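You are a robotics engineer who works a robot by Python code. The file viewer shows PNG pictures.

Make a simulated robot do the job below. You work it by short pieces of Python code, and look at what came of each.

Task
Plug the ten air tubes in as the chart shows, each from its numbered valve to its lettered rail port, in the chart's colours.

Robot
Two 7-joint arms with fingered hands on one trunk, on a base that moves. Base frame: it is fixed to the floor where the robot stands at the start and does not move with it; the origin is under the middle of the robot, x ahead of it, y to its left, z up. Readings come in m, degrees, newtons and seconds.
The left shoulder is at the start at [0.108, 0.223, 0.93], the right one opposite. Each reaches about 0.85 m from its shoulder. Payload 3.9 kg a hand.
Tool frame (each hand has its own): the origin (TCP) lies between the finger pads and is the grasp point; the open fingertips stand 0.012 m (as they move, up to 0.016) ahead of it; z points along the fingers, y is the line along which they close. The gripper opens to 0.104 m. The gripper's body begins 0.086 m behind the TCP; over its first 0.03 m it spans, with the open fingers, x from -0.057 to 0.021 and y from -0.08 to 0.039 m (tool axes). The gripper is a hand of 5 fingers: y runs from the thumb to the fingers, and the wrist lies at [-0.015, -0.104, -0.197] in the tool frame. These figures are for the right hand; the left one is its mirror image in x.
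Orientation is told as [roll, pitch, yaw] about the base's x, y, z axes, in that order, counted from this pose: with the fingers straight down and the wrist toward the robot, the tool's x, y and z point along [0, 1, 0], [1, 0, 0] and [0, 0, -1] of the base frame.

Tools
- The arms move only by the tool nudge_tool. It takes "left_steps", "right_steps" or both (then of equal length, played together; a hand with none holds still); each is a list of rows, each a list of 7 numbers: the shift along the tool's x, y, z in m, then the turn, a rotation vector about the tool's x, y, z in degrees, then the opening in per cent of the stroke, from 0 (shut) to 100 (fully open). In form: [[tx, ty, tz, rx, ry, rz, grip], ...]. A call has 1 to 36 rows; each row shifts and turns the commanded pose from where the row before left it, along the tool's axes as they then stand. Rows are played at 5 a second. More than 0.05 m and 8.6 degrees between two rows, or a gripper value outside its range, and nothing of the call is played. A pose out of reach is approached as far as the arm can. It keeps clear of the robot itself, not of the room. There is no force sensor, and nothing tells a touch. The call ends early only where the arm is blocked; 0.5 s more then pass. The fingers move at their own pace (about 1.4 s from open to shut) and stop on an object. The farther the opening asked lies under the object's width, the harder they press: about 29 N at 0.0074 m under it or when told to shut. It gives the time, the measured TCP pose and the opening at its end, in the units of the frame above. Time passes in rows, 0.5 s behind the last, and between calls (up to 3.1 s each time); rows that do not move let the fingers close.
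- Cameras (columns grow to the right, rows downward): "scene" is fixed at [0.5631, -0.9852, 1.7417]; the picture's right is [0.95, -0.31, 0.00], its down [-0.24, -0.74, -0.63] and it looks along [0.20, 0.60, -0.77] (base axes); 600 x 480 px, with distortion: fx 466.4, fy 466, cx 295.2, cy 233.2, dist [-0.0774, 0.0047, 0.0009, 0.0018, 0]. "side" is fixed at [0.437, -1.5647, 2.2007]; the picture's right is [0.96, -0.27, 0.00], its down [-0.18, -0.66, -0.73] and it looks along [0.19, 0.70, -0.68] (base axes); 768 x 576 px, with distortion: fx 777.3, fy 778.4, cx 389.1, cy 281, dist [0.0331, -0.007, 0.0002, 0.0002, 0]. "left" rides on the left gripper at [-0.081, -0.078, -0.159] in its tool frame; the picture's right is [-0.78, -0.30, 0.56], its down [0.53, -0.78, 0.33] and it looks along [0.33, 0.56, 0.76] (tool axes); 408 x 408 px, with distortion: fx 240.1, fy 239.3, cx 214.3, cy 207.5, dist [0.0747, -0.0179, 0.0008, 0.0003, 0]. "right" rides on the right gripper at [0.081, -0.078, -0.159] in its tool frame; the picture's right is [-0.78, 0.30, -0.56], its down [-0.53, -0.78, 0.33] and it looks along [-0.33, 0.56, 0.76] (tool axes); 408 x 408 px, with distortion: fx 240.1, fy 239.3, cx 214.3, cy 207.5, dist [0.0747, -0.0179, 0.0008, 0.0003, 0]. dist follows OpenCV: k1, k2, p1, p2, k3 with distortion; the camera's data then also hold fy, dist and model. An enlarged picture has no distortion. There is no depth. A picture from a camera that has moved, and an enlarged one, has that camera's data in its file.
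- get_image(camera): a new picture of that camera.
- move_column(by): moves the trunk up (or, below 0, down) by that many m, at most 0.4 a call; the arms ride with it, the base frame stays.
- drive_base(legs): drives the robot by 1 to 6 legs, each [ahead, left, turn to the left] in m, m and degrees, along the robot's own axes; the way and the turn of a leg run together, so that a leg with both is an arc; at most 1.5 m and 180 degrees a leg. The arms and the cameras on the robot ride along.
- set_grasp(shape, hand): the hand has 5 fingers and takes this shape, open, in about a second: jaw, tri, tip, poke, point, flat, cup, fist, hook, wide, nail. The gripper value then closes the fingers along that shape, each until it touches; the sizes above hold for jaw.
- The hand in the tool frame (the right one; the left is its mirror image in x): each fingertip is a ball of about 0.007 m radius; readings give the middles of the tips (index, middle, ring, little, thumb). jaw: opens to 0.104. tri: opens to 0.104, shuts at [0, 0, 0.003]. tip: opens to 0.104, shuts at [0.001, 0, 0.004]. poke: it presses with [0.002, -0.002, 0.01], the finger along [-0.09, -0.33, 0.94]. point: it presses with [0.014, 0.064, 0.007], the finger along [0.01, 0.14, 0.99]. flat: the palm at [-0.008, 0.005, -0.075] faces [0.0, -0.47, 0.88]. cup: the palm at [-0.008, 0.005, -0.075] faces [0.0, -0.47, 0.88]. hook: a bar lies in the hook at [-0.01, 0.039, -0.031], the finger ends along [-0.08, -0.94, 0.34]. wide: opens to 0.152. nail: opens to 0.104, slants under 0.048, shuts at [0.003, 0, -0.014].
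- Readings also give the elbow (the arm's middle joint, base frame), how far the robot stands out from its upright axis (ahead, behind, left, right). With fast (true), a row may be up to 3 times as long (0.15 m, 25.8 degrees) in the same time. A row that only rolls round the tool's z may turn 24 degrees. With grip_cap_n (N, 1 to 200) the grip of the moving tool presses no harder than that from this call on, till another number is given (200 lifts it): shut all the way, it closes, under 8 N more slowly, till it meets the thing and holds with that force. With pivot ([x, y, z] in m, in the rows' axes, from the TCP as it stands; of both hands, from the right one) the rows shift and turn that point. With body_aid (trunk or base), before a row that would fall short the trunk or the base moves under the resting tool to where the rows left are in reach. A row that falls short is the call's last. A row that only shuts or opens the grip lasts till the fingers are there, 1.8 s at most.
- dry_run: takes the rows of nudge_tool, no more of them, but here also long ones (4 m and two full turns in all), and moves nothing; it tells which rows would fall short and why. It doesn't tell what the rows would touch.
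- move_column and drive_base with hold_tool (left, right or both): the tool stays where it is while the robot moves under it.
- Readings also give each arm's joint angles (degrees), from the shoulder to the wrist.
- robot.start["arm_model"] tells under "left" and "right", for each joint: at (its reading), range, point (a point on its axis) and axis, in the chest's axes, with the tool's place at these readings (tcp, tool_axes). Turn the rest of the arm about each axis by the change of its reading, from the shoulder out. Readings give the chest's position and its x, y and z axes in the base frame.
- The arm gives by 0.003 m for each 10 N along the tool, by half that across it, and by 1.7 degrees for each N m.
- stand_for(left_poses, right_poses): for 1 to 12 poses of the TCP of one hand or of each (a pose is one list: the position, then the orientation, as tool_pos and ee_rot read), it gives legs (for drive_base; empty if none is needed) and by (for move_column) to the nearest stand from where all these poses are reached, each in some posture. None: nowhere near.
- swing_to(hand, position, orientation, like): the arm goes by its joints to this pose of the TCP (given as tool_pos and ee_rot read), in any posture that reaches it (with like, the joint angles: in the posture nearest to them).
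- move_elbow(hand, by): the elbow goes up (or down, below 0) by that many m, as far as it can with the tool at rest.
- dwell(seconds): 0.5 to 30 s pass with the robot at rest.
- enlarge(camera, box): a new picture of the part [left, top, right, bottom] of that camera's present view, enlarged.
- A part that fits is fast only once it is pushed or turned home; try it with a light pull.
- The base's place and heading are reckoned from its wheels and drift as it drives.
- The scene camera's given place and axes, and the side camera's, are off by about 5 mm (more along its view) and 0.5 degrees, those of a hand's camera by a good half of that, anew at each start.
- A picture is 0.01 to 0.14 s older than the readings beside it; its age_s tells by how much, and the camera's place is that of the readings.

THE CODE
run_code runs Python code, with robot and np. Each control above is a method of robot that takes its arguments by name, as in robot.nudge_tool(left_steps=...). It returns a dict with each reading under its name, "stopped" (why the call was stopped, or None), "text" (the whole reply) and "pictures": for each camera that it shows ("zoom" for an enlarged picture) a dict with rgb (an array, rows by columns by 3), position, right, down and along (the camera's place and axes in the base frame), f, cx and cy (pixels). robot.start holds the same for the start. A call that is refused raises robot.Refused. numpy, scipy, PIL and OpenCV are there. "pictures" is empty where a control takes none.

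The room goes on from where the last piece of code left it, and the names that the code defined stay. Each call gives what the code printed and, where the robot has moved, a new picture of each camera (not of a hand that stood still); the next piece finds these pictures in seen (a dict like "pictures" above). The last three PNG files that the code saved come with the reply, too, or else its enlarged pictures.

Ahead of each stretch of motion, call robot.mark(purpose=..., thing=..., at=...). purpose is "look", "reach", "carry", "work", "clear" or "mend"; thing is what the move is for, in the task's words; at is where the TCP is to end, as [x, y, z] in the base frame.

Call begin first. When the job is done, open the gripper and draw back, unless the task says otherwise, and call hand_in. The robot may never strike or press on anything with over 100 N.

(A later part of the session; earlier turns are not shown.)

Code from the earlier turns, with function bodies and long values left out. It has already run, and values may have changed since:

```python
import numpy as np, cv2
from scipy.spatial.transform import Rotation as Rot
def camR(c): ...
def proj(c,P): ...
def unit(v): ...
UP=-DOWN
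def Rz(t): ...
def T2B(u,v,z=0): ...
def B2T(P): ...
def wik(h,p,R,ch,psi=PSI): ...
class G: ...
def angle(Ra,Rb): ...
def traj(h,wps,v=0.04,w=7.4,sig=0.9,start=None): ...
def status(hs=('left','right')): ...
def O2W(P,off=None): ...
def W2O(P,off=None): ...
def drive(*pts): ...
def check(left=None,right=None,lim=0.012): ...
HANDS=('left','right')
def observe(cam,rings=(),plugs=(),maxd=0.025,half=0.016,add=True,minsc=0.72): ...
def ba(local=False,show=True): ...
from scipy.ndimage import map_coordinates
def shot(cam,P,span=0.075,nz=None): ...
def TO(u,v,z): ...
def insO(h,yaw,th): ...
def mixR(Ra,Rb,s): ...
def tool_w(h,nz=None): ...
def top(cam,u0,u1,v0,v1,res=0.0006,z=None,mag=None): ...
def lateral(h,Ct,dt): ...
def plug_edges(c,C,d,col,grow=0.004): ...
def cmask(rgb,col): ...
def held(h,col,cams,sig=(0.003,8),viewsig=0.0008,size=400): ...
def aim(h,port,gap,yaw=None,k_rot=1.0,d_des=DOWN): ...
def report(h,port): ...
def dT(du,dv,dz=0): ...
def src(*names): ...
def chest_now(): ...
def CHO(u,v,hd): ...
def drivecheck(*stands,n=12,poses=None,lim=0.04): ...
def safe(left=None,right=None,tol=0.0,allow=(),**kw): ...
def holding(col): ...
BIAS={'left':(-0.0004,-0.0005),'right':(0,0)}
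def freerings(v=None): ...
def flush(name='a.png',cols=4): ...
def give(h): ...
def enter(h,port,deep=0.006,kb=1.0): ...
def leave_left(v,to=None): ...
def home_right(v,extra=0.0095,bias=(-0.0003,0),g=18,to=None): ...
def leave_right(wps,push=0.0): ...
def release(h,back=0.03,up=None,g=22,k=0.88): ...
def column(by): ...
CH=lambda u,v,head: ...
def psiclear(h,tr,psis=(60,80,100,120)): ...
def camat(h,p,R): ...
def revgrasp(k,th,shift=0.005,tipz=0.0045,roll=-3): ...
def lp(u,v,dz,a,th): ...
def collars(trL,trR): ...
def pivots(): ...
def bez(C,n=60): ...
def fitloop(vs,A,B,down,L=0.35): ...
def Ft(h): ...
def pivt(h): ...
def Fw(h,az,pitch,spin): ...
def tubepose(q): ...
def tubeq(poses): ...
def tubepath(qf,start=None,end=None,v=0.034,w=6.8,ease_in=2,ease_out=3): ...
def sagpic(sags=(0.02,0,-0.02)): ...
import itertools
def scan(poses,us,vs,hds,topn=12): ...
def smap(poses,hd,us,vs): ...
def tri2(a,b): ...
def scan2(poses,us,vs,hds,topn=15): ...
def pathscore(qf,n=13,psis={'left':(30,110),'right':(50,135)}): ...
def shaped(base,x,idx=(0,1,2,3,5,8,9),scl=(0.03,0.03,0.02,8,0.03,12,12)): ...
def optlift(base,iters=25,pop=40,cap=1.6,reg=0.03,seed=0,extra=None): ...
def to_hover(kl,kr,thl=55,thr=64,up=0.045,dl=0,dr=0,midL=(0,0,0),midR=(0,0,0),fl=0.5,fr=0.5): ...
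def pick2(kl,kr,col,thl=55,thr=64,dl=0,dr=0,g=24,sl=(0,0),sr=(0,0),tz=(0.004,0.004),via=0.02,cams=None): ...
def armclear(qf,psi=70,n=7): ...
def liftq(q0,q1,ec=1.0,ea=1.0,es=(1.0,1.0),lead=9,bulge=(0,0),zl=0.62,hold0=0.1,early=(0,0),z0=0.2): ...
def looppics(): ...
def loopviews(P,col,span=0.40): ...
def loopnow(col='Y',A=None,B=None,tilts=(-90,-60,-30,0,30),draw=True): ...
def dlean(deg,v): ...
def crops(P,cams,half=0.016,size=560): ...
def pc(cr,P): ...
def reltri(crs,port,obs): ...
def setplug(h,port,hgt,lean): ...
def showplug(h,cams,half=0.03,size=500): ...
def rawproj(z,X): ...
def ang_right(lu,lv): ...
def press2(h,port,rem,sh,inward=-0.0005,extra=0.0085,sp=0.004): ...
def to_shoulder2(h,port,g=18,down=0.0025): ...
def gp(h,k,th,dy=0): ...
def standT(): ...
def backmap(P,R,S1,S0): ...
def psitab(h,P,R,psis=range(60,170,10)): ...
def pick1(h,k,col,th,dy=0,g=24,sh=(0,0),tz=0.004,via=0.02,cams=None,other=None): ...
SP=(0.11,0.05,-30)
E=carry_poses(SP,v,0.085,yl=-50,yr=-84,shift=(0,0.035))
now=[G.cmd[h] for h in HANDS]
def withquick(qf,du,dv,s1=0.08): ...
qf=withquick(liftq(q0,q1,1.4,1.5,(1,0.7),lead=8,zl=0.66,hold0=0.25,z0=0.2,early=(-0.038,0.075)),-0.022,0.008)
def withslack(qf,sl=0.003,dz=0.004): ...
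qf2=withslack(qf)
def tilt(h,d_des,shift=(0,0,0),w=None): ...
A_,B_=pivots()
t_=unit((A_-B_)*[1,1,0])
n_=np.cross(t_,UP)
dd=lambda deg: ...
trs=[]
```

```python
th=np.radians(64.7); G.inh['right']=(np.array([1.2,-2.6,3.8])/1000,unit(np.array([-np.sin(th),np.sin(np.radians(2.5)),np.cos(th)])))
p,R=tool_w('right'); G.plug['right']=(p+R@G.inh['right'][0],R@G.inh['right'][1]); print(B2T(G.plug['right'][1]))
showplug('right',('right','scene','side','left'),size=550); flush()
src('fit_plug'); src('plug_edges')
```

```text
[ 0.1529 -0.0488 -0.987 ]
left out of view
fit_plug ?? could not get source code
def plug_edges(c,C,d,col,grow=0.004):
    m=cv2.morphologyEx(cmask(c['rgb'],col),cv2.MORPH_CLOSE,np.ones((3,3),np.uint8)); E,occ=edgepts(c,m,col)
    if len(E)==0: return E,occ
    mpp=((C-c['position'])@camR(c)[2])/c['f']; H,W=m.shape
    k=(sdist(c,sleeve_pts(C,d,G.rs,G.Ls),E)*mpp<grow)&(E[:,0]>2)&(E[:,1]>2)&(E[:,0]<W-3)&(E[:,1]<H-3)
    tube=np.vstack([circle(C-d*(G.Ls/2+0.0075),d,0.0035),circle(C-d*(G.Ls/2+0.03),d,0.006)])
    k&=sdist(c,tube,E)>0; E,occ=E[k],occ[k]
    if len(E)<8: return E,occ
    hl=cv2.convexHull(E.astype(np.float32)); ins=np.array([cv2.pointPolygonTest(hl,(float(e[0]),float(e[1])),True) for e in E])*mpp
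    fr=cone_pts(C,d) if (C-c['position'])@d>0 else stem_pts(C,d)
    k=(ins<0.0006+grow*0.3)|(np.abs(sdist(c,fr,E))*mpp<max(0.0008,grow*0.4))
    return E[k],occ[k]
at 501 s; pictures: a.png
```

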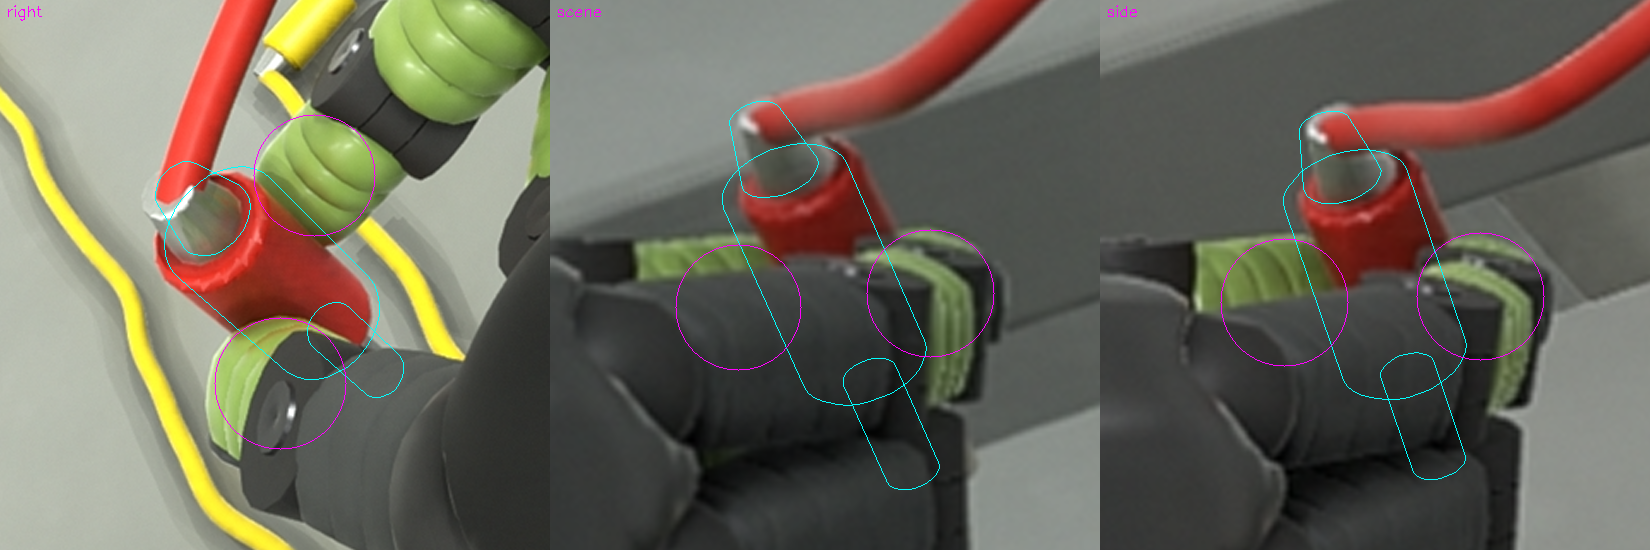

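```python
_plug_edges0=plug_edges
G.tubemask=None
def plug_edges(c,C,d,col,grow=0.004):
    E,occ=_plug_edges0(c,C,d,col,grow)
    if len(E)<8: return E,occ
    # drop edges of the tube: everything beyond the shoulder's outline on the tube side
    mpp=((C-c['position'])@camR(c)[2])/c['f']
    if G.tubemask is not None:
        q=proj(c,G.tubemask); dist=np.min(np.linalg.norm(E[:,None]-q[None],axis=2),axis=1)*mpp; k=dist>0.0042; E,occ=E[k],occ[k]
    return E,occ
def dense(P,n=8):
    t=np.linspace(0,len(P)-1,len(P)*n); return np.c_[[np.interp(t,np.arange(len(P)),P[:,i]) for i in range(3)]].T
P=loopnow('R',tilts=(30,60),draw=False)
A_,B_=pivots(); e=np.linalg.norm(P-B_,axis=1); G.tubemask=dense(P[(e<0.06)])
G.ims=[]; held('right','R',('right','scene','side'),sig=(0.002,5),size=550); lateral('right',*G.inh['right']); flush()
```

```text
costs [10, 11] apex [ 0.682 -0.01   1.132] tilt to the right 44
right in hand [ 1.  -2.3  6.4] theta 63.5 side 4.4 dirT [ 0.189 -0.062 -0.98 ] sd [0.5 0.8 0.7 0.7 1. ] shift [[0.0, -0.4], [-0.3, 0.2], [-0.2, 0.0]] [157, 40, 45]
  plug against the tips: outward 3.7, along -0.7, across -0.9 mm
at 501 s; pictures: a.png
```

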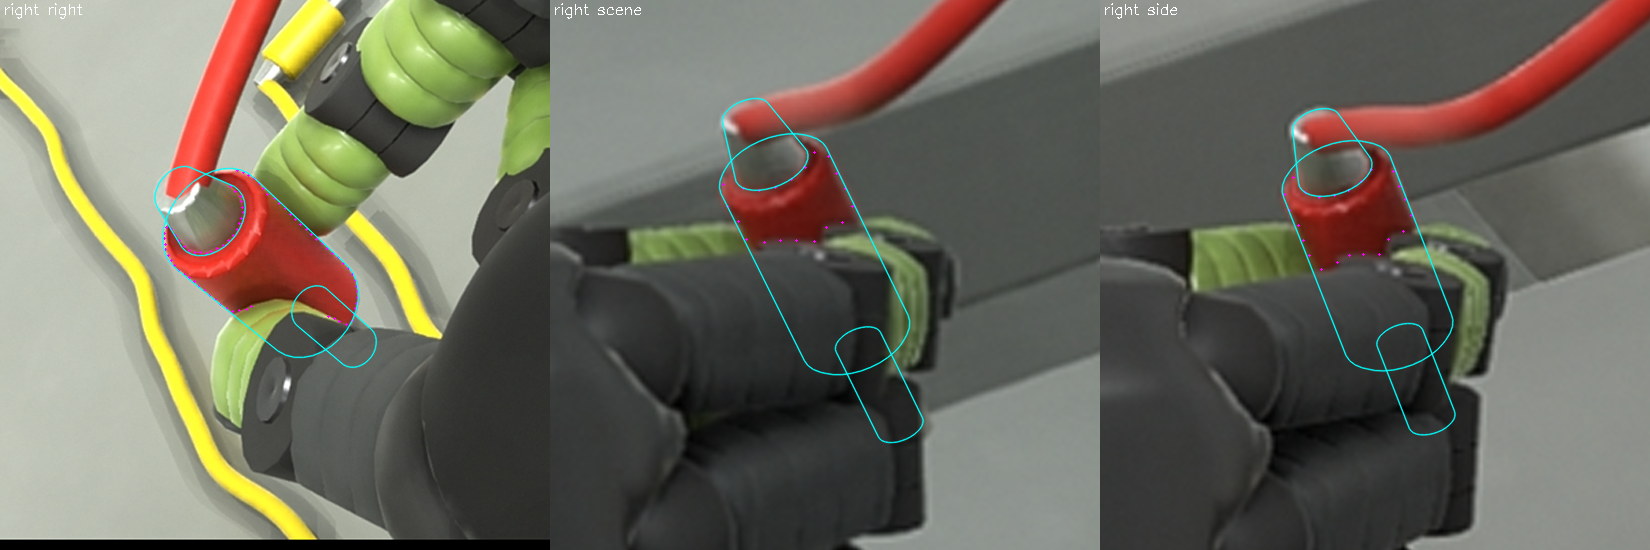

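```python
G.tubemask=None
for yl in (-43,-50):
    PL_,RL_=aim('left','4',-0.004,yl); PR_,RR_=aim('right','B',-0.004,-86)
    check([(PL_,RL_,0)],[(PR_,RR_,0)],) 
    chS=CHO(*SP) if 'CHO' in globals() else None
    for h,(P_,R_) in (('left',(PL_,RL_)),('right',(PR_,RR_))):
        for ps in (50,70,90):
            o=wik(h,P_,R_,chS,np.radians([float(ps)])); print(h,ps,o[0][0].round(0),'margin %.0f'%o[4][0])
print(robot.start['arm_model']['left'].keys() if isinstance(robot.start['arm_model']['left'],dict) else '')
drivecheck(SP)
```

```text
check(1 rows): clear
left 50 [ 55.  14. -48.  38. 124. -50. -10.] margin 36
left 70 [ 60.  18. -69.  38. 147. -45. -17.] margin 17
left 90 [ 67.  19. -90.  38. 173. -43. -26.] margin -9
right 50 [ 34.  21. -78. 113. -29. -90. 159.] margin 13
right 70 [ 51.  22. -97. 113. -18. -97. 175.] margin -3
right 90 [  68.   18. -114.  113.   -5. -100. -168.] margin 4
check(1 rows): clear
Traceback (most recent call last):
  File "code320", line 8, in <module>
    o=wik(h,P_,R_,chS,np.radians([float(ps)])); print(h,ps,o[0][0].round(0),'margin %.0f'%o[4][0])
                                                           ~^^^
TypeError: 'NoneType' object is not subscriptable
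at 501 s; pictures: none, as the robot has not moved
```

```python
def mscore(h,P_,R_,chS,psis=(45,55,65,75)):
    o=wik(h,P_,R_,chS,np.radians(np.array(psis,float)))
    if o is None: return -9,None
    m=np.minimum(o[4][:len(psis)],o[0][:len(psis),3]-10); return m.round(0),o[0][1].round(0)
for yl,yr in ((-43,-86),(-38,-78)):
    PL_,RL_=aim('left','4',0.0,yl); PR_,RR_=aim('right','B',0.0,yr); out=[]
    for u,vv,hd in itertools.product((0.09,0.11,0.13,0.15),(0.0,0.025,0.05,0.075),(-22,-26,-30,-34,-38)):
        if np.hypot(u-0.454,vv-0.253)<0.335: continue
        chS=CHO(u,vv,hd); a,qa=mscore('left',PL_,RL_,chS); b,qb=mscore('right',PR_,RR_,chS)
        if qa is None or qb is None: continue
        out.append((min(a[:3].min(),b[:2].min()),u,vv,hd,a,b,qa,qb))
    out.sort(key=lambda o:-o[0]); print(yl,yr)
    for o in out[:7]: print(*o)
```

```text
-43 -86
14.0 0.09 0.075 -38 [29. 29. 23. 11.] [21. 14.  6. -2.] [ 55.  22. -49.  39. 129. -47. -10.] [ 41.  17. -81. 105. -23. -82. 158.]
13.0 0.09 0.075 -34 [18. 18. 18.  9.] [20. 13.  5. -3.] [ 60.  14. -52.  28. 132. -51. -15.] [ 40.  20. -80. 108. -24. -84. 159.]
13.0 0.11 0.075 -38 [38. 38. 26. 13.] [21. 13.  5. -3.] [ 51.  24. -48.  48. 125. -43.  -5.] [ 40.  19. -82. 109. -24. -84. 159.]
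13.0 0.13 0.075 -38 [46. 42. 29. 15.] [21. 13.  5. -3.] [ 48.  26. -48.  56. 122. -40.  -1.] [ 39.  22. -83. 113. -25. -85. 159.]
13.0 0.15 0.075 -38 [47. 46. 33. 17.] [20. 13.  5. -4.] [ 45.  27. -47.  62. 118. -37.   3.] [ 37.  24. -84. 116. -27. -86. 159.]
12.0 0.09 0.05 -38 [36. 36. 26. 13.] [19. 12.  4. -4.] [ 51.  26. -46.  46. 127. -47.  -8.] [ 42.  14. -84. 105. -23. -86. 160.]
12.0 0.11 0.05 -38 [44. 41. 28. 15.] [19. 12.  4. -4.] [ 48.  28. -45.  54. 123. -43.  -3.] [ 41.  16. -85. 109. -24. -87. 160.]
-38 -78
19.0 0.09 0.075 -38 [39. 39. 27. 13.] [27. 19. 11.  3.] [ 51.  25. -48.  49. 124. -38.  -3.] [ 39.  21. -78. 107. -21. -71. 153.]
19.0 0.11 0.075 -38 [46. 44. 30. 15.] [27. 19. 11.  2.] [ 48.  27. -47.  57. 120. -35.   2.] [ 38.  23. -78. 111. -22. -73. 153.]
19.0 0.13 0.075 -38 [47. 48. 35. 18.] [27. 19. 10.  2.] [ 45.  28. -47.  63. 116. -32.   7.] [ 36.  26. -78. 115. -23. -74. 153.]
18.0 0.09 0.075 -34 [31. 31. 24. 10.] [26. 18. 10.  2.] [ 55.  19. -51.  41. 128. -41.  -8.] [ 37.  24. -76. 110. -22. -73. 154.]
18.0 0.11 0.075 -34 [40. 40. 27. 13.] [26. 18. 10.  1.] [ 52.  21. -51.  50. 124. -37.  -2.] [ 36.  27. -76. 113. -23. -75. 154.]
18.0 0.13 0.075 -34 [43. 45. 31. 15.] [26. 18.  9.  1.] [ 49.  23. -51.  57. 119. -34.   3.] [ 34.  29. -77. 117. -25. -76. 154.]
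18.0 0.15 0.075 -38 [48. 52. 39. 21.] [26. 18. 10.  2.] [ 43.  29. -47.  68. 111. -30.  12.] [ 34.  29. -79. 118. -25. -74. 154.]
at 501 s; pictures: none, as the robot has not moved
```

```python
SP=(0.12,0.07,-34)
def setmask(col,tilts=(0,30,60),draw=False):
    G.tubemask=None; P=loopnow(col,tilts=tilts,draw=draw); A_,B_=pivots(); e=np.minimum(np.linalg.norm(P-B_,axis=1),np.linalg.norm(P-A_,axis=1))
    G.tubemask=np.vstack([dense(P[:12])[10:],dense(P[-12:])[:-10]]); return P
drivecheck(SP)
robot.mark(purpose='carry',thing='red air tube',at=[float(x) for x in G.po['4']+UP*0.11])
drive(SP); free=[k for k in G.po if k not in G.done]
for h in HANDS: observe(h,rings=free,half=0.014)
ba(local=True); P=setmask('R',draw=True); G.ims=[]
for h in HANDS: held(h,'R',(h,'scene','side'),sig=(0.002,5)); lateral(h,*G.inh[h])
report('left','4'); report('right','B'); status(); flush('a.png',3)
```

```text
drive: clear
base [  0.12    0.075 -33.24 ] None
left 2(1.7,0.8) 3(1.9,0.6) E(1.4,-0.9)
right 1(2.4,3.1) A(1.4,2.5) 2(2.5,2.9) 3(2.6,2.7) 4(2.7,2.5)
off [ -2.8 -15. ] -1.17 rms 0.39
 nz left [-0.3  1.1  0.2] [-0.15 -0.07  0.07]
 nz right [0.3 0.1 0.9] [-0.01  0.06 -0.06]
costs [22, 21, 22] apex [ 0.492 -0.283  1.09 ] tilt to the right 67
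left in hand [-0.6 -1.  10.9] theta 81.2 side 10.2 dirT [ 0.287 -0.049 -0.957] sd [0.6 0.9 0.7 1.8 1.3] shift [[0.1, 0.4], [0.6, -0.5], [0.0, 0.0]] [122, 59, 8]
  plug against the tips: outward 6.4, along 0.7, across 0.4 mm
right in hand [ 3.  -1.3  7. ] theta 61.3 side -0.3 dirT [ 0.159 -0.074 -0.984] sd [0.5 0.7 0.7 1.  0.8] shift [[0.3, 0.2], [-0.1, 0.1], [-0.0, -0.2]] [146, 42, 36]
  plug against the tips: outward 5.2, along -2.0, across 0.1 mm
  left -> 4: tip off (u,v) -9.78 8.48, height 83.16 mm; lean 16.4 -2.8 deg
  right -> B: tip off (u,v) 4.62 20.07, height 85.78 mm; lean 9.1 -4.2 deg
left T [ 0.6548 -0.2218  1.0363] err mm [1.3 0.6 0.6] deg 0.11 open 0.0045 q [ 54  18 -32  51 105 -62   2] elb [0.52 0.18 1.07]
right T [ 0.4983 -0.1421  1.0134] err mm [-0.1  0.1 -0. ] deg 0.02 open 0.0063 q [ 34  16 -76 119 -40 -94 146] elb [ 0.12 -0.28  0.98]
at 512 s; pictures: scene, right, left, side, b.png, a.png
```

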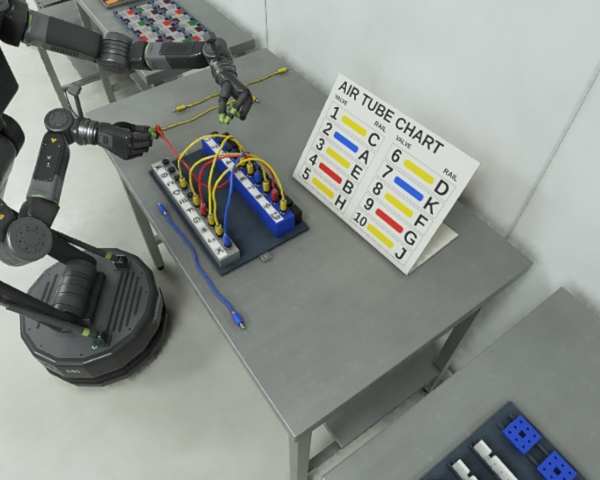

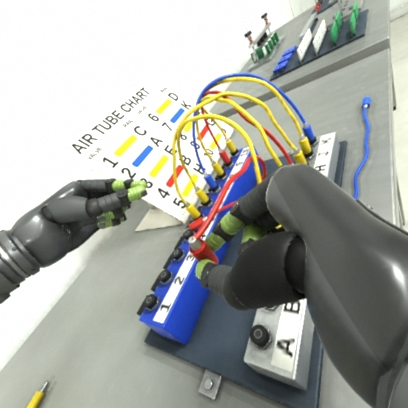

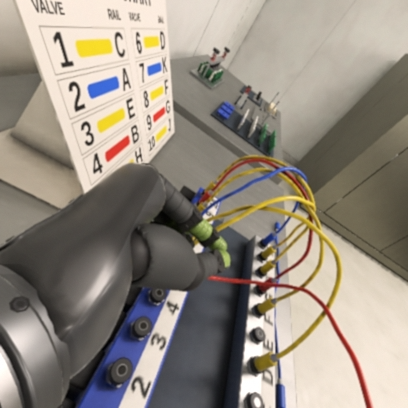

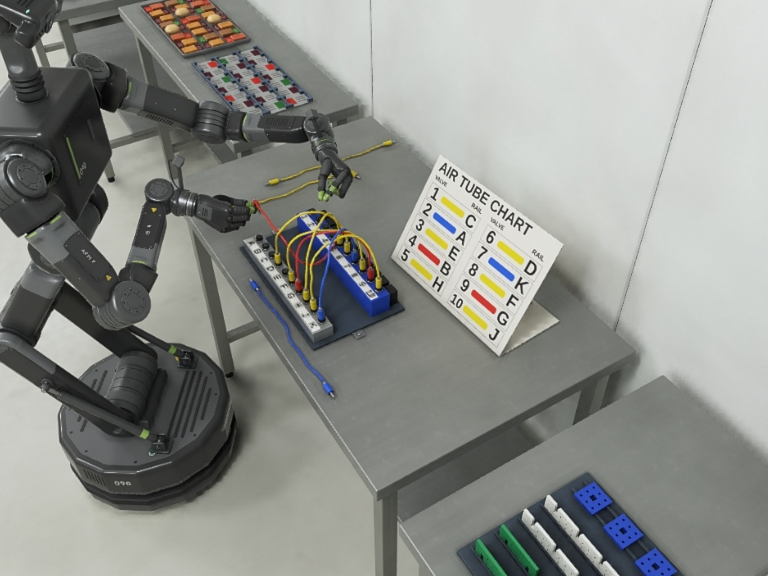

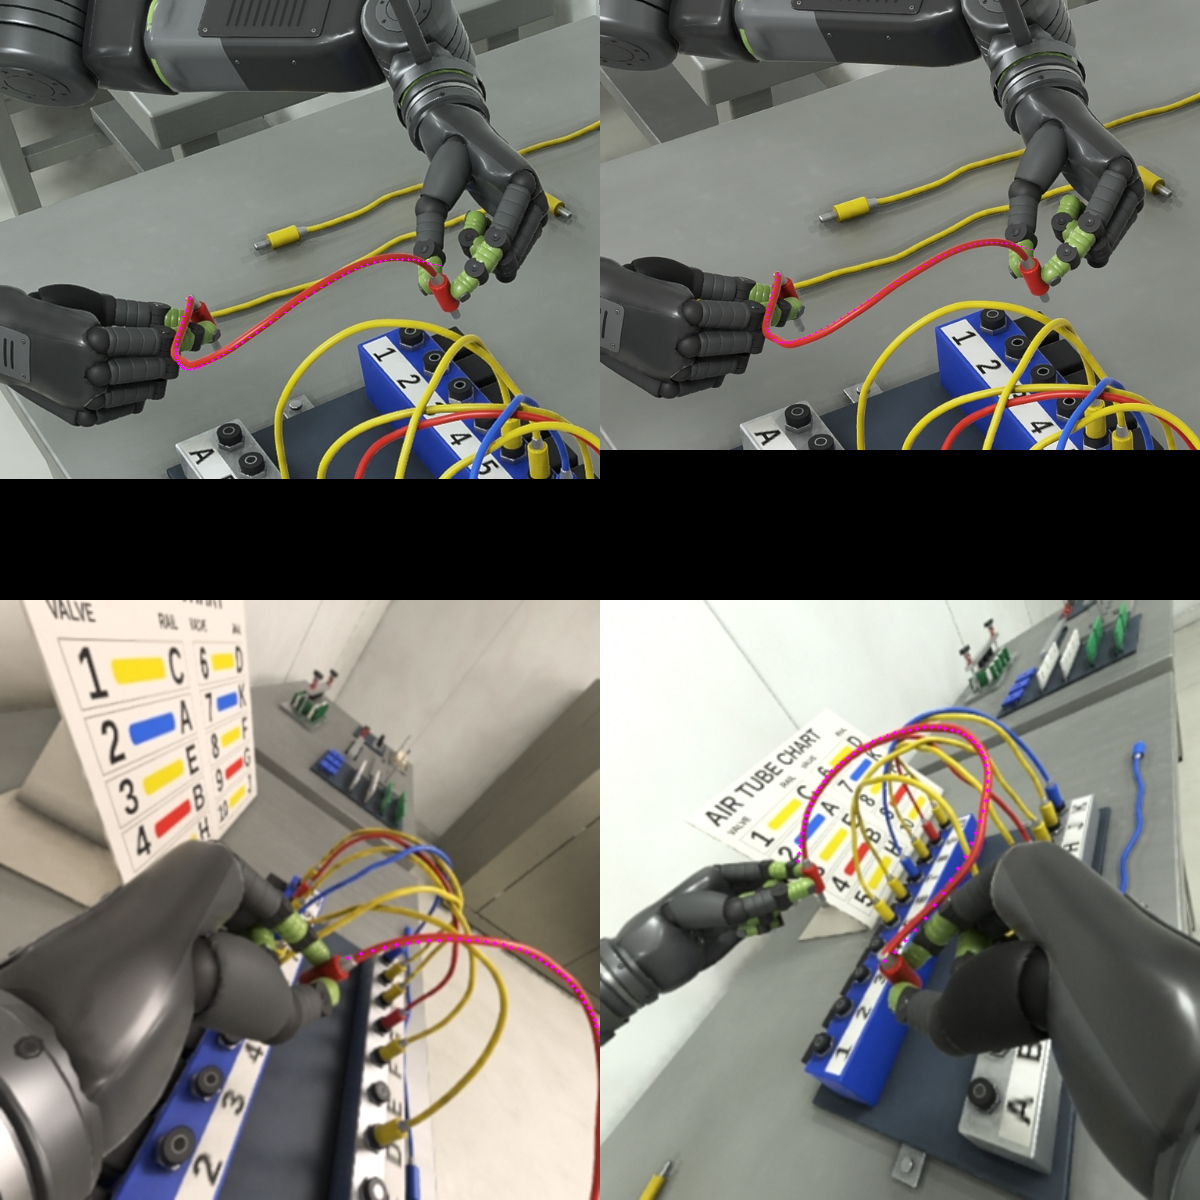

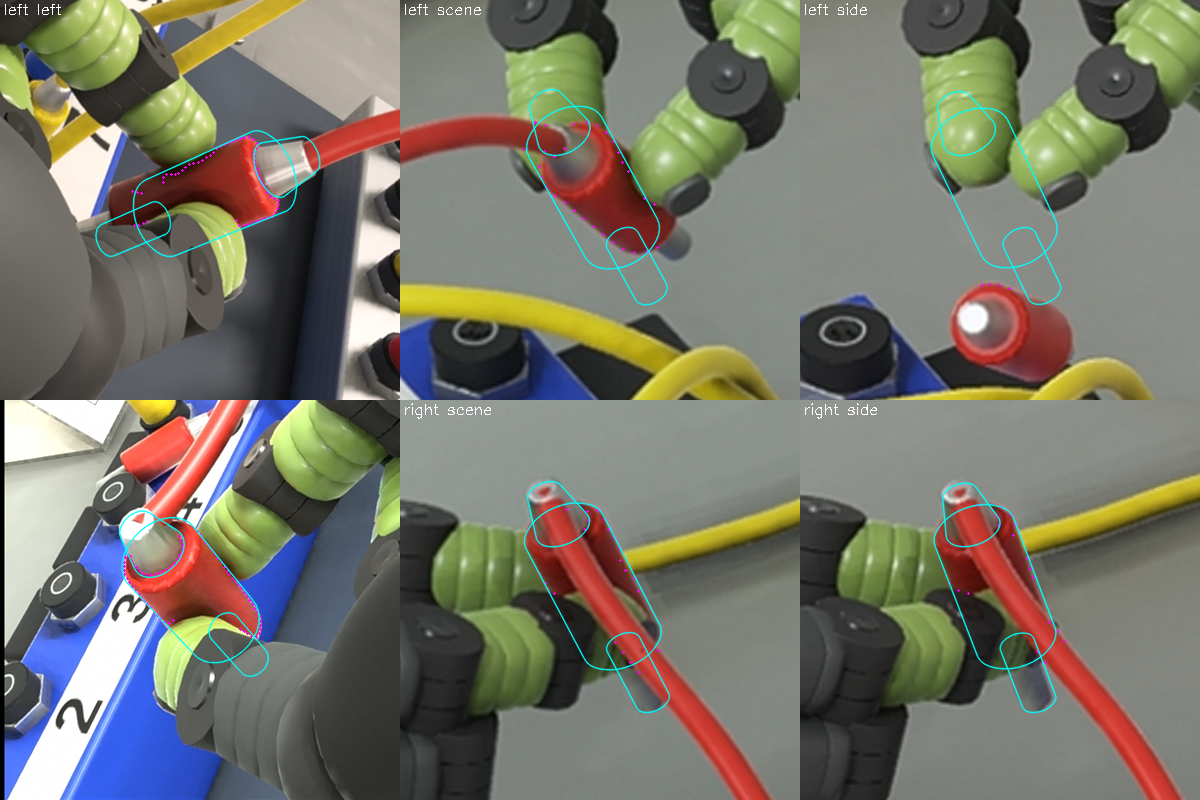

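```python
G.tubemask=None
C=crops(T2B(0.58,-0.25,0.96),('scene','side'),half=0.14,size=850); flush('a.png')
ims=[]
for h in HANDS:
    c=robot.get_image(camera=h)['pictures'][h]; ims.append(cv2.resize(c['rgb'],(850,850),interpolation=cv2.INTER_CUBIC))
G.ims=ims; flush('b.png')
showplug('right',('right','scene','side'),size=500); flush('c.png')
```

```text
at 512 s; pictures: a.png, b.png, c.png
```

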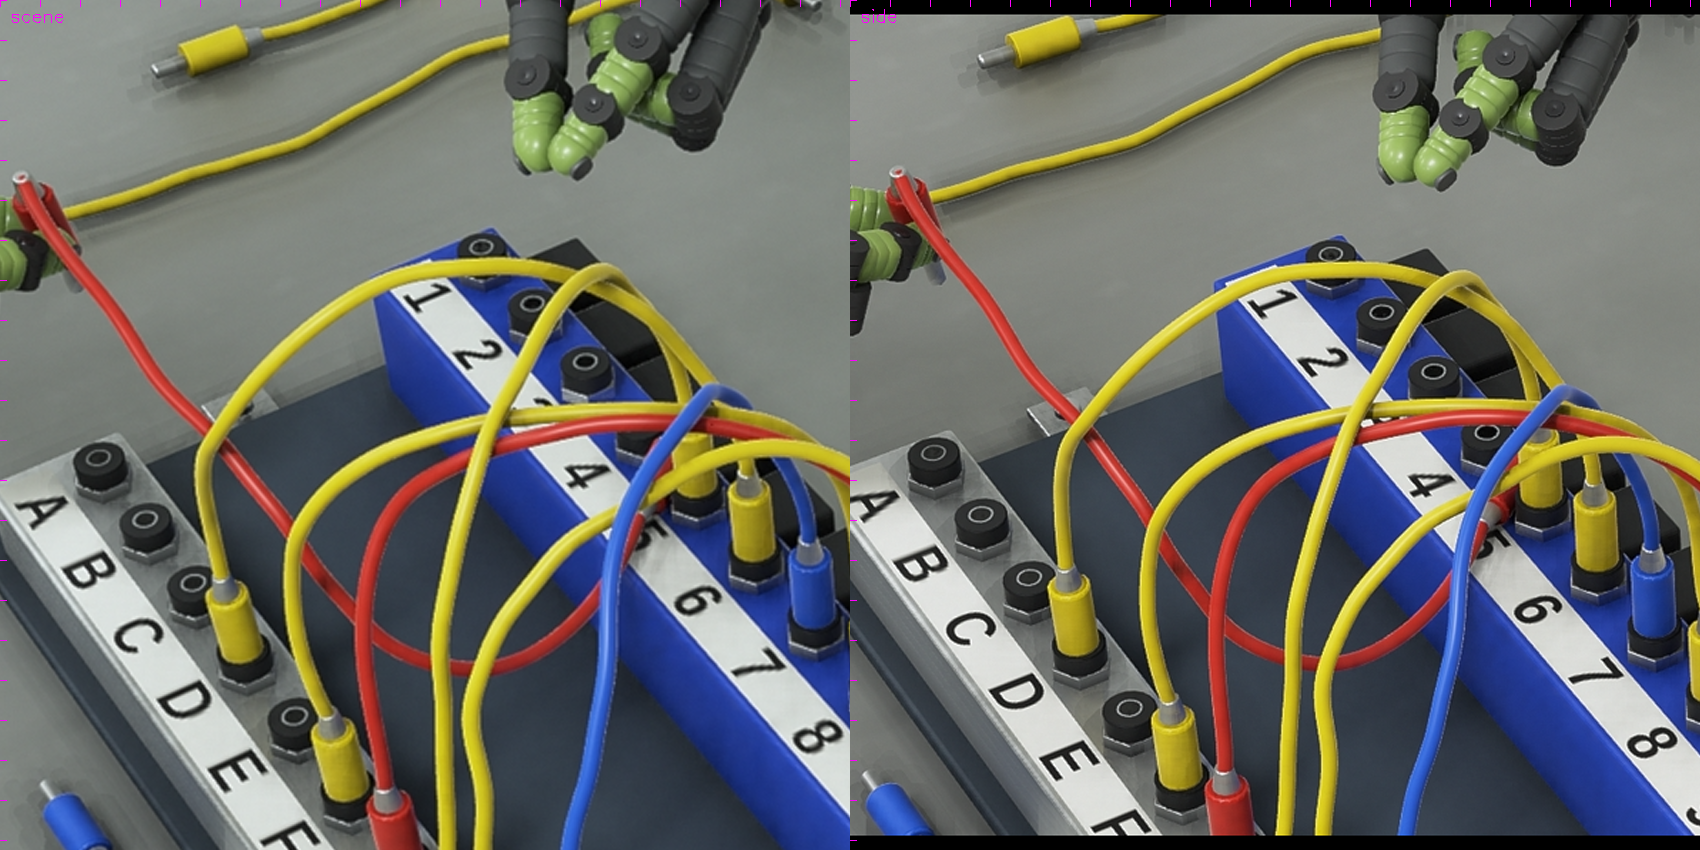

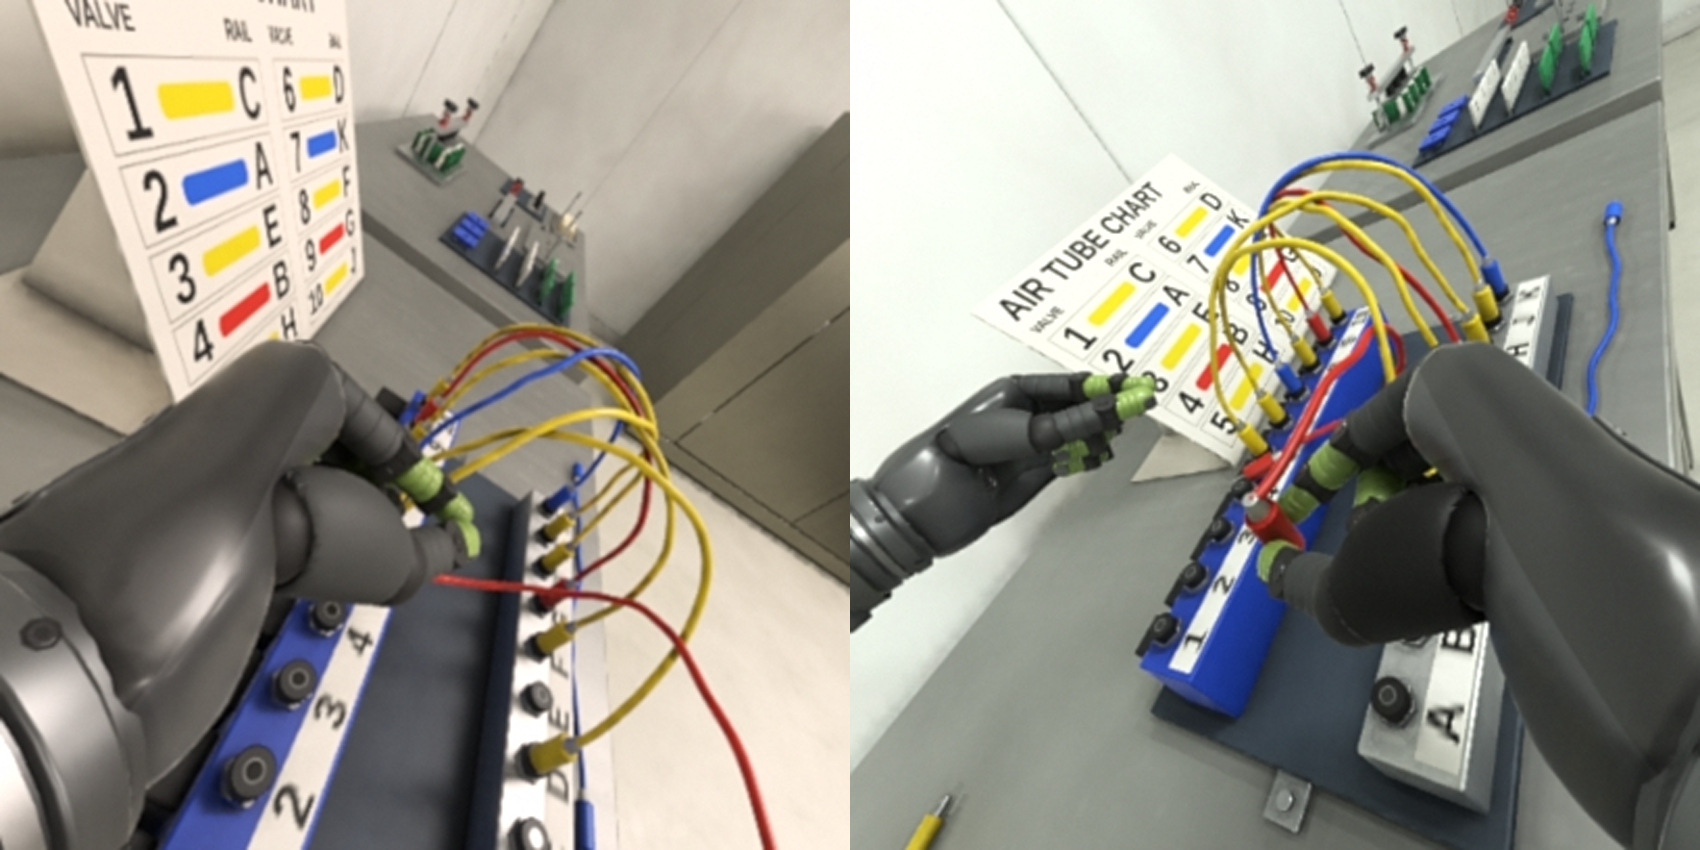

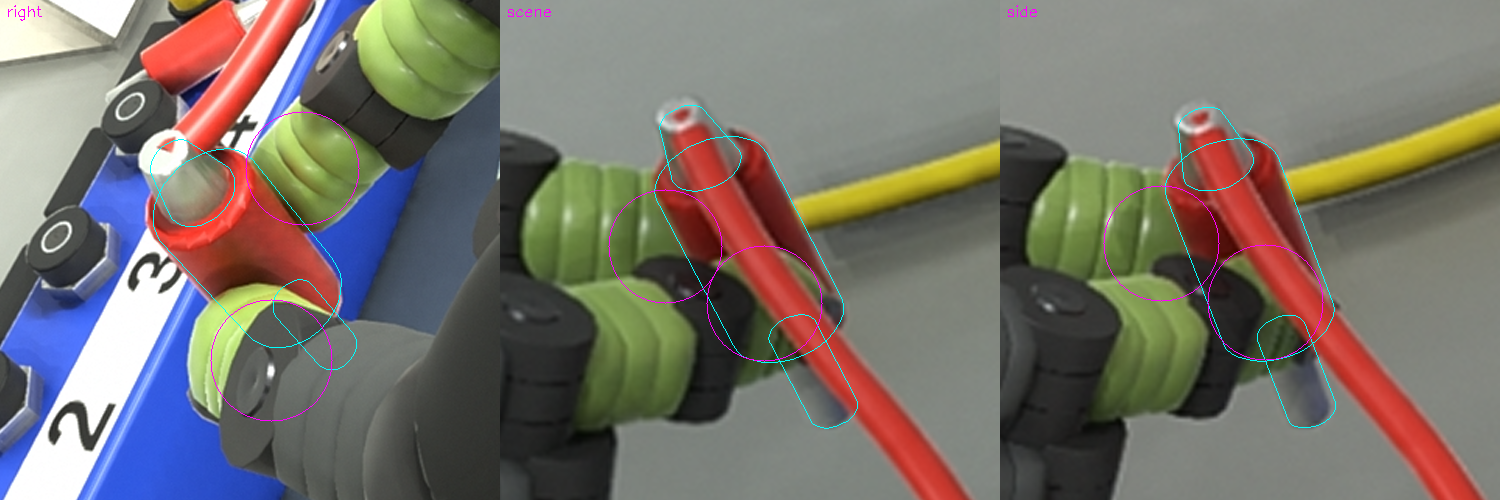

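```python
ch=chest_now(); p,R=G.cmd['right']; print(G.inh['right'], B2T(R[:,1]),B2T(R[:,2]))
def rotT(R,yaw=0,pitch=0,roll=0):
    """turn about the vertical, about the tool's y (fingers down) and about the level finger direction"""
    R=Rot.from_rotvec(R[:,1]*np.radians(pitch)).as_matrix()@R; f=unit(R[:,2]*[1,1,0]); R=Rot.from_rotvec(f*np.radians(roll)).as_matrix()@R
    return Rz(np.radians(yaw))@R
for yaw,pitch,roll in ((0,0,0),(0,-30,0),(0,30,0),(25,-35,0),(25,35,0),(40,-35,0),(40,35,0)):
    R2=rotT(R,yaw,pitch,roll); P_=TO(0.61,-0.03,1.24)
    o=wik('right',P_,R2,ch,np.radians([40.,60.,80.]))
    print(yaw,pitch,'plug',B2T(R2@G.inh['right'][1]).round(2),None if o is None else (o[0][:3].round(0).tolist(),o[4][:3].round(0)))
for yl in (-45,-30,-15):
    R2=insO('left',yl,50); o=wik('left',TO(0.61,-0.04,0.88),R2,ch,np.radians([50.,70.,90.])); print(yl,o[0][:3].round(0).tolist(),o[4][:3].round(0))
    check([(TO(0.61,-0.04,0.88),R2,24)])
```

```text
(array([ 0.003 , -0.0013,  0.007 ]), array([-0.877 , -0.005 ,  0.4805])) [ 0.0629 -0.9943  0.0864] [ 0.9417  0.0304 -0.3352]
0 0 plug [ 0.16 -0.07 -0.98] ([[59.0, -24.0, -61.0, 95.0, -31.0, -107.0, 125.0], [72.0, -18.0, -70.0, 95.0, -13.0, -113.0, 140.0], [87.0, -15.0, -80.0, 95.0, 6.0, -114.0, 157.0]], array([-1.,  2.,  1.]))
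0 -30 plug [-0.35 -0.1  -0.93] ([[73.0, -33.0, -49.0, 76.0, -16.0, -123.0, 109.0], [85.0, -27.0, -60.0, 76.0, 8.0, -124.0, 124.0], [96.0, -22.0, -71.0, 76.0, 31.0, -119.0, 138.0]], array([-10.,  -9.,  -4.]))
0 30 plug [ 0.63 -0.02 -0.77] ([[49.0, -17.0, -70.0, 96.0, -54.0, -86.0, 152.0], [63.0, -13.0, -80.0, 96.0, -41.0, -98.0, 163.0], [77.0, -12.0, -91.0, 96.0, -25.0, -106.0, 176.0]], array([ 6.,  9., -4.]))
25 -35 plug [-0.35 -0.27 -0.9 ] ([[73.0, -24.0, -47.0, 88.0, 3.0, -114.0, 94.0], [84.0, -16.0, -58.0, 88.0, 22.0, -111.0, 109.0], [96.0, -10.0, -70.0, 88.0, 40.0, -103.0, 122.0]], array([-1.,  4., 12.]))
25 35 plug [ 0.64  0.28 -0.72] ([[46.0, -3.0, -64.0, 105.0, -42.0, -57.0, 158.0], [60.0, 2.0, -77.0, 105.0, -37.0, -67.0, 172.0], [76.0, 4.0, -91.0, 105.0, -30.0, -77.0, -173.0]], array([14., -0., -1.]))
40 -35 plug [-0.27 -0.35 -0.9 ] ([[73.0, -18.0, -45.0, 92.0, 15.0, -106.0, 86.0], [84.0, -9.0, -57.0, 92.0, 32.0, -100.0, 100.0], [96.0, -3.0, -70.0, 92.0, 46.0, -90.0, 112.0]], array([ 5., 14., 20.]))
40 35 plug [ 0.54  0.44 -0.72] ([[46.0, 3.0, -59.0, 106.0, -27.0, -38.0, 154.0], [60.0, 9.0, -73.0, 106.0, -32.0, -46.0, 175.0], [75.0, 12.0, -89.0, 106.0, -32.0, -55.0, -166.0]], array([18., -3.,  6.]))
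-45 [[16.0, 39.0, -19.0, 89.0, 88.0, -53.0, 5.0], [25.0, 51.0, -40.0, 89.0, 104.0, -38.0, 3.0], [44.0, 58.0, -71.0, 89.0, 128.0, -25.0, -9.0]] [55. 55. 36.]
check(1 rows): clear
-30 [[8.0, 39.0, -16.0, 100.0, 69.0, -41.0, 28.0], [17.0, 52.0, -37.0, 100.0, 74.0, -26.0, 37.0], [38.0, 61.0, -68.0, 100.0, 73.0, -11.0, 51.0]] [44. 44. 44.]
check(1 rows): clear
-15 [[2.0, 39.0, -18.0, 109.0, 39.0, -36.0, 62.0], [13.0, 53.0, -38.0, 109.0, 26.0, -27.0, 89.0], [36.0, 62.0, -71.0, 109.0, 1.0, -23.0, 128.0]] [35. 35. 35.]
check(1 rows): clear
at 512 s; pictures: none, as the robot has not moved
```

```python
G.ims=[]
# the tube near the right plug, by hand: it runs level toward the arches
def tubedir(h,az,el,L=0.07):
    C,d=G.plug[h]; P0=C-d*(G.Ls/2+0.005); t=T2B(np.cos(np.radians(az))*np.cos(np.radians(el)),np.sin(np.radians(az))*np.cos(np.radians(el)),np.sin(np.radians(el)))
    return P0+np.linspace(0.004,L,60)[:,None]*t
def findtube(h,col,cams,L=0.03):
    C,d=G.plug[h]; zs=[z for z in (shot(c,C-d*0.018,0.12) for c in cams) if z is not None]; best=None
    ms=[cv2.GaussianBlur(cmask(z['rgb'],col).astype(np.float32),(0,0),2) for z in zs]
    for az in range(-180,180,6):
        for el in range(-60,90,6):
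            P=tubedir(h,az,el,L)[20::5]; s=0
            for z,m in zip(zs,ms):
                uv=proj(z,P); s+=map_coordinates(m,[uv[:,1],uv[:,0]],order=1,mode='constant').mean()
            if best is None or s>best[0]: best=(s,az,el)
    print('tube leaves',h,'az',best[1],'el',best[2],'score %.2f of %d'%(best[0],len(zs))); return tubedir(h,best[1],best[2],0.045)
G.tubemask=findtube('right','R',('right','scene','side'))
held('right','R',('right','scene','side'),sig=(0.0015,4),size=450); lateral('right',*G.inh['right']); report('right','B'); flush()
WL=(TO(0.665,-0.015,0.945),insO('left',-35,48))
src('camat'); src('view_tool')
for nm,(P_,R_) in (('wait',WL),):
    for k in ('A','B','C','1','2'):
        X=R_.T@(W2O(G.po[k])-P_); v_=X-np.array([-0.081,-0.078,-0.159]); a=np.array([v_@[-0.78,-0.30,0.56],v_@[0.53,-0.78,0.33],v_@[0.33,0.56,0.76]]); print(k,(np.array([214,207])+240*a[:2]/a[2]).round(0),a[2].round(3))
```

```text
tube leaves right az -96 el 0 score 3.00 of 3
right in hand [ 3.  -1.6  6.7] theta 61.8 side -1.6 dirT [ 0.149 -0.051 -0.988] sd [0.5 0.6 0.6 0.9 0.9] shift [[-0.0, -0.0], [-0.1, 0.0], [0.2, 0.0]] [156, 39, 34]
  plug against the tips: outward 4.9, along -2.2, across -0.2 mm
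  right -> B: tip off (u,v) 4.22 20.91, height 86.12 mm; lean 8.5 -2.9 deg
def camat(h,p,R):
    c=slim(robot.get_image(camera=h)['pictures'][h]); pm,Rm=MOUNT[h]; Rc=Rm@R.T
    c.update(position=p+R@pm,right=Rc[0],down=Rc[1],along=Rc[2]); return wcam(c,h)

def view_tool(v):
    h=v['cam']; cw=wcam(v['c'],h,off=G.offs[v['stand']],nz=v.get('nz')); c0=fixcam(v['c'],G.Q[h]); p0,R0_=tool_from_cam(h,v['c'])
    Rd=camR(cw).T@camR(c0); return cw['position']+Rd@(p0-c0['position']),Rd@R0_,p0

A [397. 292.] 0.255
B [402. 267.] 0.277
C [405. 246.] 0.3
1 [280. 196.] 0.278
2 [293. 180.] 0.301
at 512 s; pictures: a.png
```

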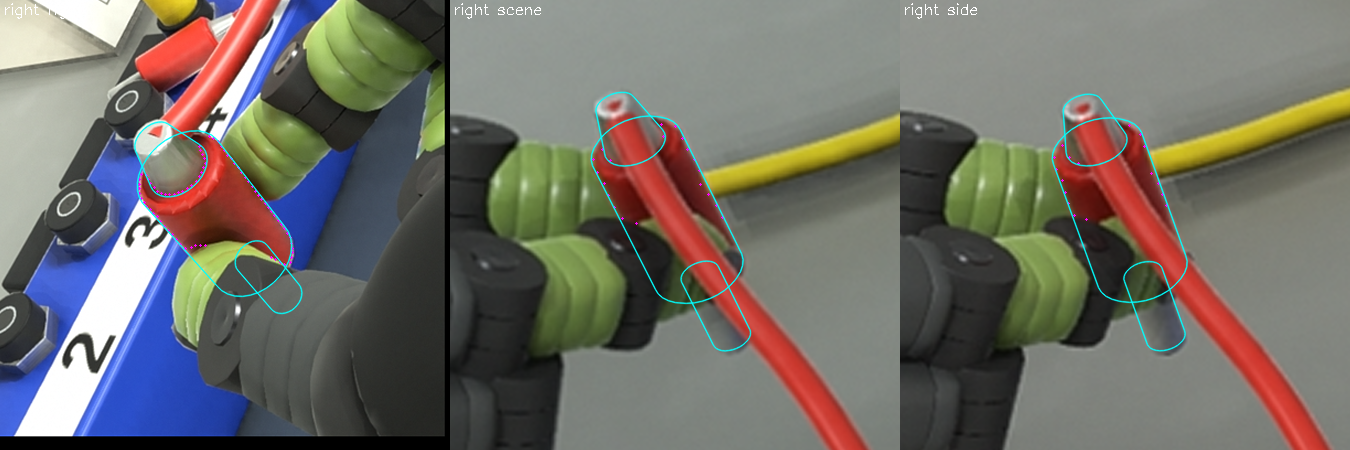

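```python
WL=(TO(0.665,-0.02,0.95),insO('left',-50,48))
P_,R_=aim('right','B',0.005,-84); p,R0_=G.cmd['right']
trR=traj('right',[(P_+UP*0.025+(p-P_)*[0.15,0.15,0],R_,0,0.028),(P_,R_,0,0.012)],sig=0.9)
pl,Rl=G.cmd['left']; trL=traj('left',[(TO(0.665,-0.11,1.01),mixR(Rl,WL[1],0.5),15,0.035),(WL[0],WL[1],24,0.035)],sig=0.9)
print(len(trL),len(trR))
robot.mark(purpose='mend',thing='red air tube',at=[float(x) for x in O2W(P_)])
safe(trL,trR,grip_cap_n=4)
G.tubemask=None; G.ims=[]
for h in HANDS: observe(h,rings=freerings('4'),half=0.006)
ba(local=True,show=False)
p,R=tool_w('right'); G.plug['right']=(p+R@G.inh['right'][0],R@G.inh['right'][1])
G.tubemask=findtube('right','R',('right','left','scene','side')); G.ims=[]
held('right','R',('right','left','scene','side'),sig=(0.0015,4),size=450); lateral('right',*G.inh['right']); report('right','B'); flush()
```

```text
10 7
check(10 rows): clear
arms: clear | left end q [ 31  45 -23  81  98 -62   2] elb [0.49 0.36 1.05] | right end q [ 31  21 -74 113 -32 -84 148] elb [ 0.08 -0.29  0.97]
left T [ 0.6661 -0.0043  0.9515] err mm [0.  0.5 1.5] deg 0.09 open 0.0221 q [ 32  48 -28  82 101 -59   2] elb [0.49 0.38 1.06]
right T [ 0.5004 -0.1657  0.9316] err mm [ 2.  -0.3 -2. ] deg 0.38 open 0.004 q [ 31  21 -76 113 -32 -84 149] elb [ 0.09 -0.3   0.98]
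left 1(0.0,-1.9) A(-0.7,-2.7) 2(0.2,-2.1) 3(0.3,-2.4) C(-0.5,-3.2) E(-0.3,-3.9)
right 1(0.5,1.0) A(0.5,0.7) 2(0.5,1.0) 3(0.5,1.0) E(0.7,0.6)
tube leaves right az -96 el 36 score 3.62 of 4
right in hand [ 3.1 -1.7  7. ] theta 62.1 side -1.7 dirT [-0.006 -0.005 -1.   ] sd [0.4 0.5 0.5 0.6 0.5] shift [[-0.2, 0.1], [0.4, 0.0], [-0.1, 0.1], [0.0, -0.1]] [161, 158, 50, 55]
  plug against the tips: outward 4.4, along -0.9, across -1.3 mm
  right -> B: tip off (u,v) 1.30 -0.88, height 3.68 mm; lean -0.4 -0.3 deg
at 516 s; pictures: scene, right, left, side, a.png
```

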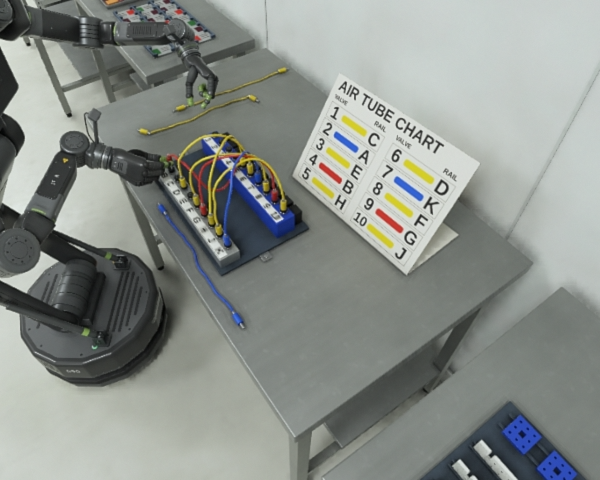

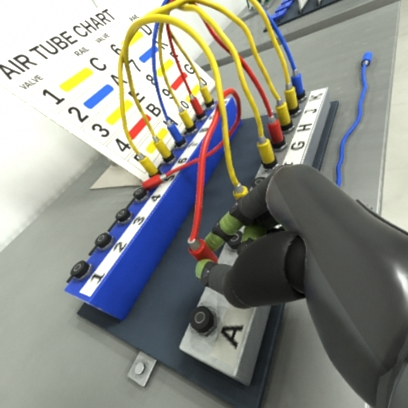

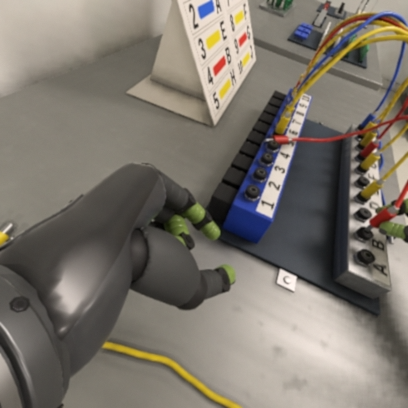

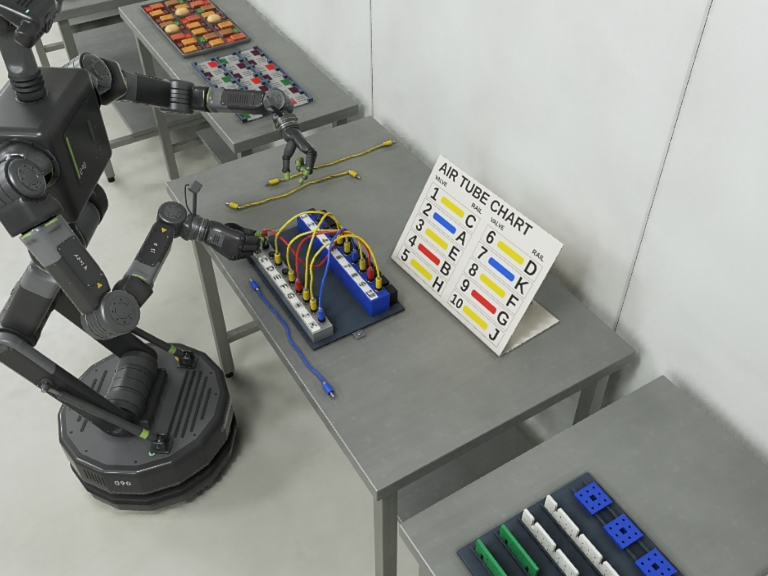

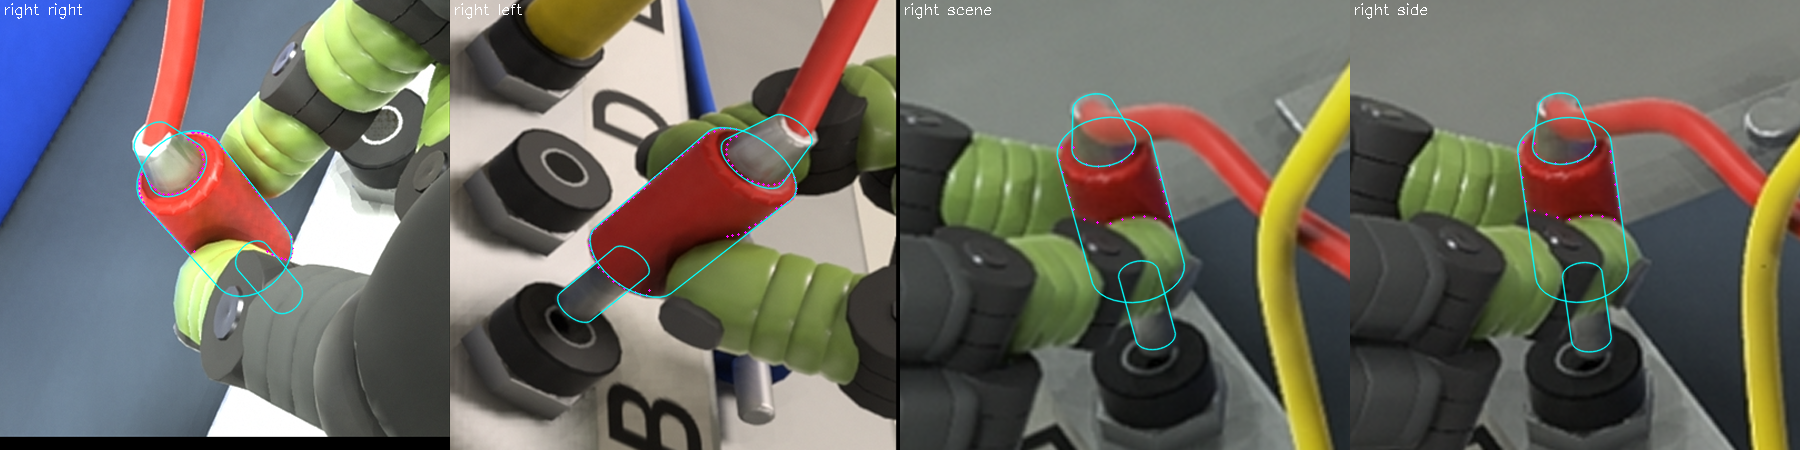

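```python
print(BIAS)
safe(right=enter('right','B',deep=0.0038),allow=('ports',))
p,R=tool_w('right'); G.plug['right']=(p+R@G.inh['right'][0],R@G.inh['right'][1])
G.tubemask=findtube('right','R',('right','left','scene','side')); G.ims=[]
held('right','R',('right','left','scene','side'),sig=(0.0015,4),size=450); lateral('right',*G.inh['right']); report('right','B'); flush(); print('give',give('right'))
```

```text
{'left': (-0.0006, -0.0009), 'right': (0, 0)}
check(5 rows): clear
arms: clear | right end q [ 32  22 -76 112 -32 -84 151] elb [ 0.08 -0.3   0.98]
right T [ 0.4967 -0.165   0.9255] err mm [-0.1 -1.  -0.6] deg 0.22 open 0.0064 q [ 30  21 -76 112 -33 -84 150] elb [ 0.09 -0.29  0.97]
tube leaves right az -90 el 42 score 3.57 of 4
right in hand [ 4.4 -1.3  7.8] theta 62.3 side -2.0 dirT [-0.007  0.007 -1.   ] sd [0.4 0.5 0.5 0.6 0.5] shift [[-0.6, 0.1], [0.5, 0.1], [-0.2, 0.4], [-0.2, 0.2]] [153, 158, 63, 62]
  plug against the tips: outward 5.2, along -1.8, across -0.9 mm
  right -> B: tip off (u,v) -0.09 0.69, height -1.33 mm; lean -0.4 0.4 deg
give -0.0005708305115789125
at 517 s; pictures: scene, right, side, a.png
```

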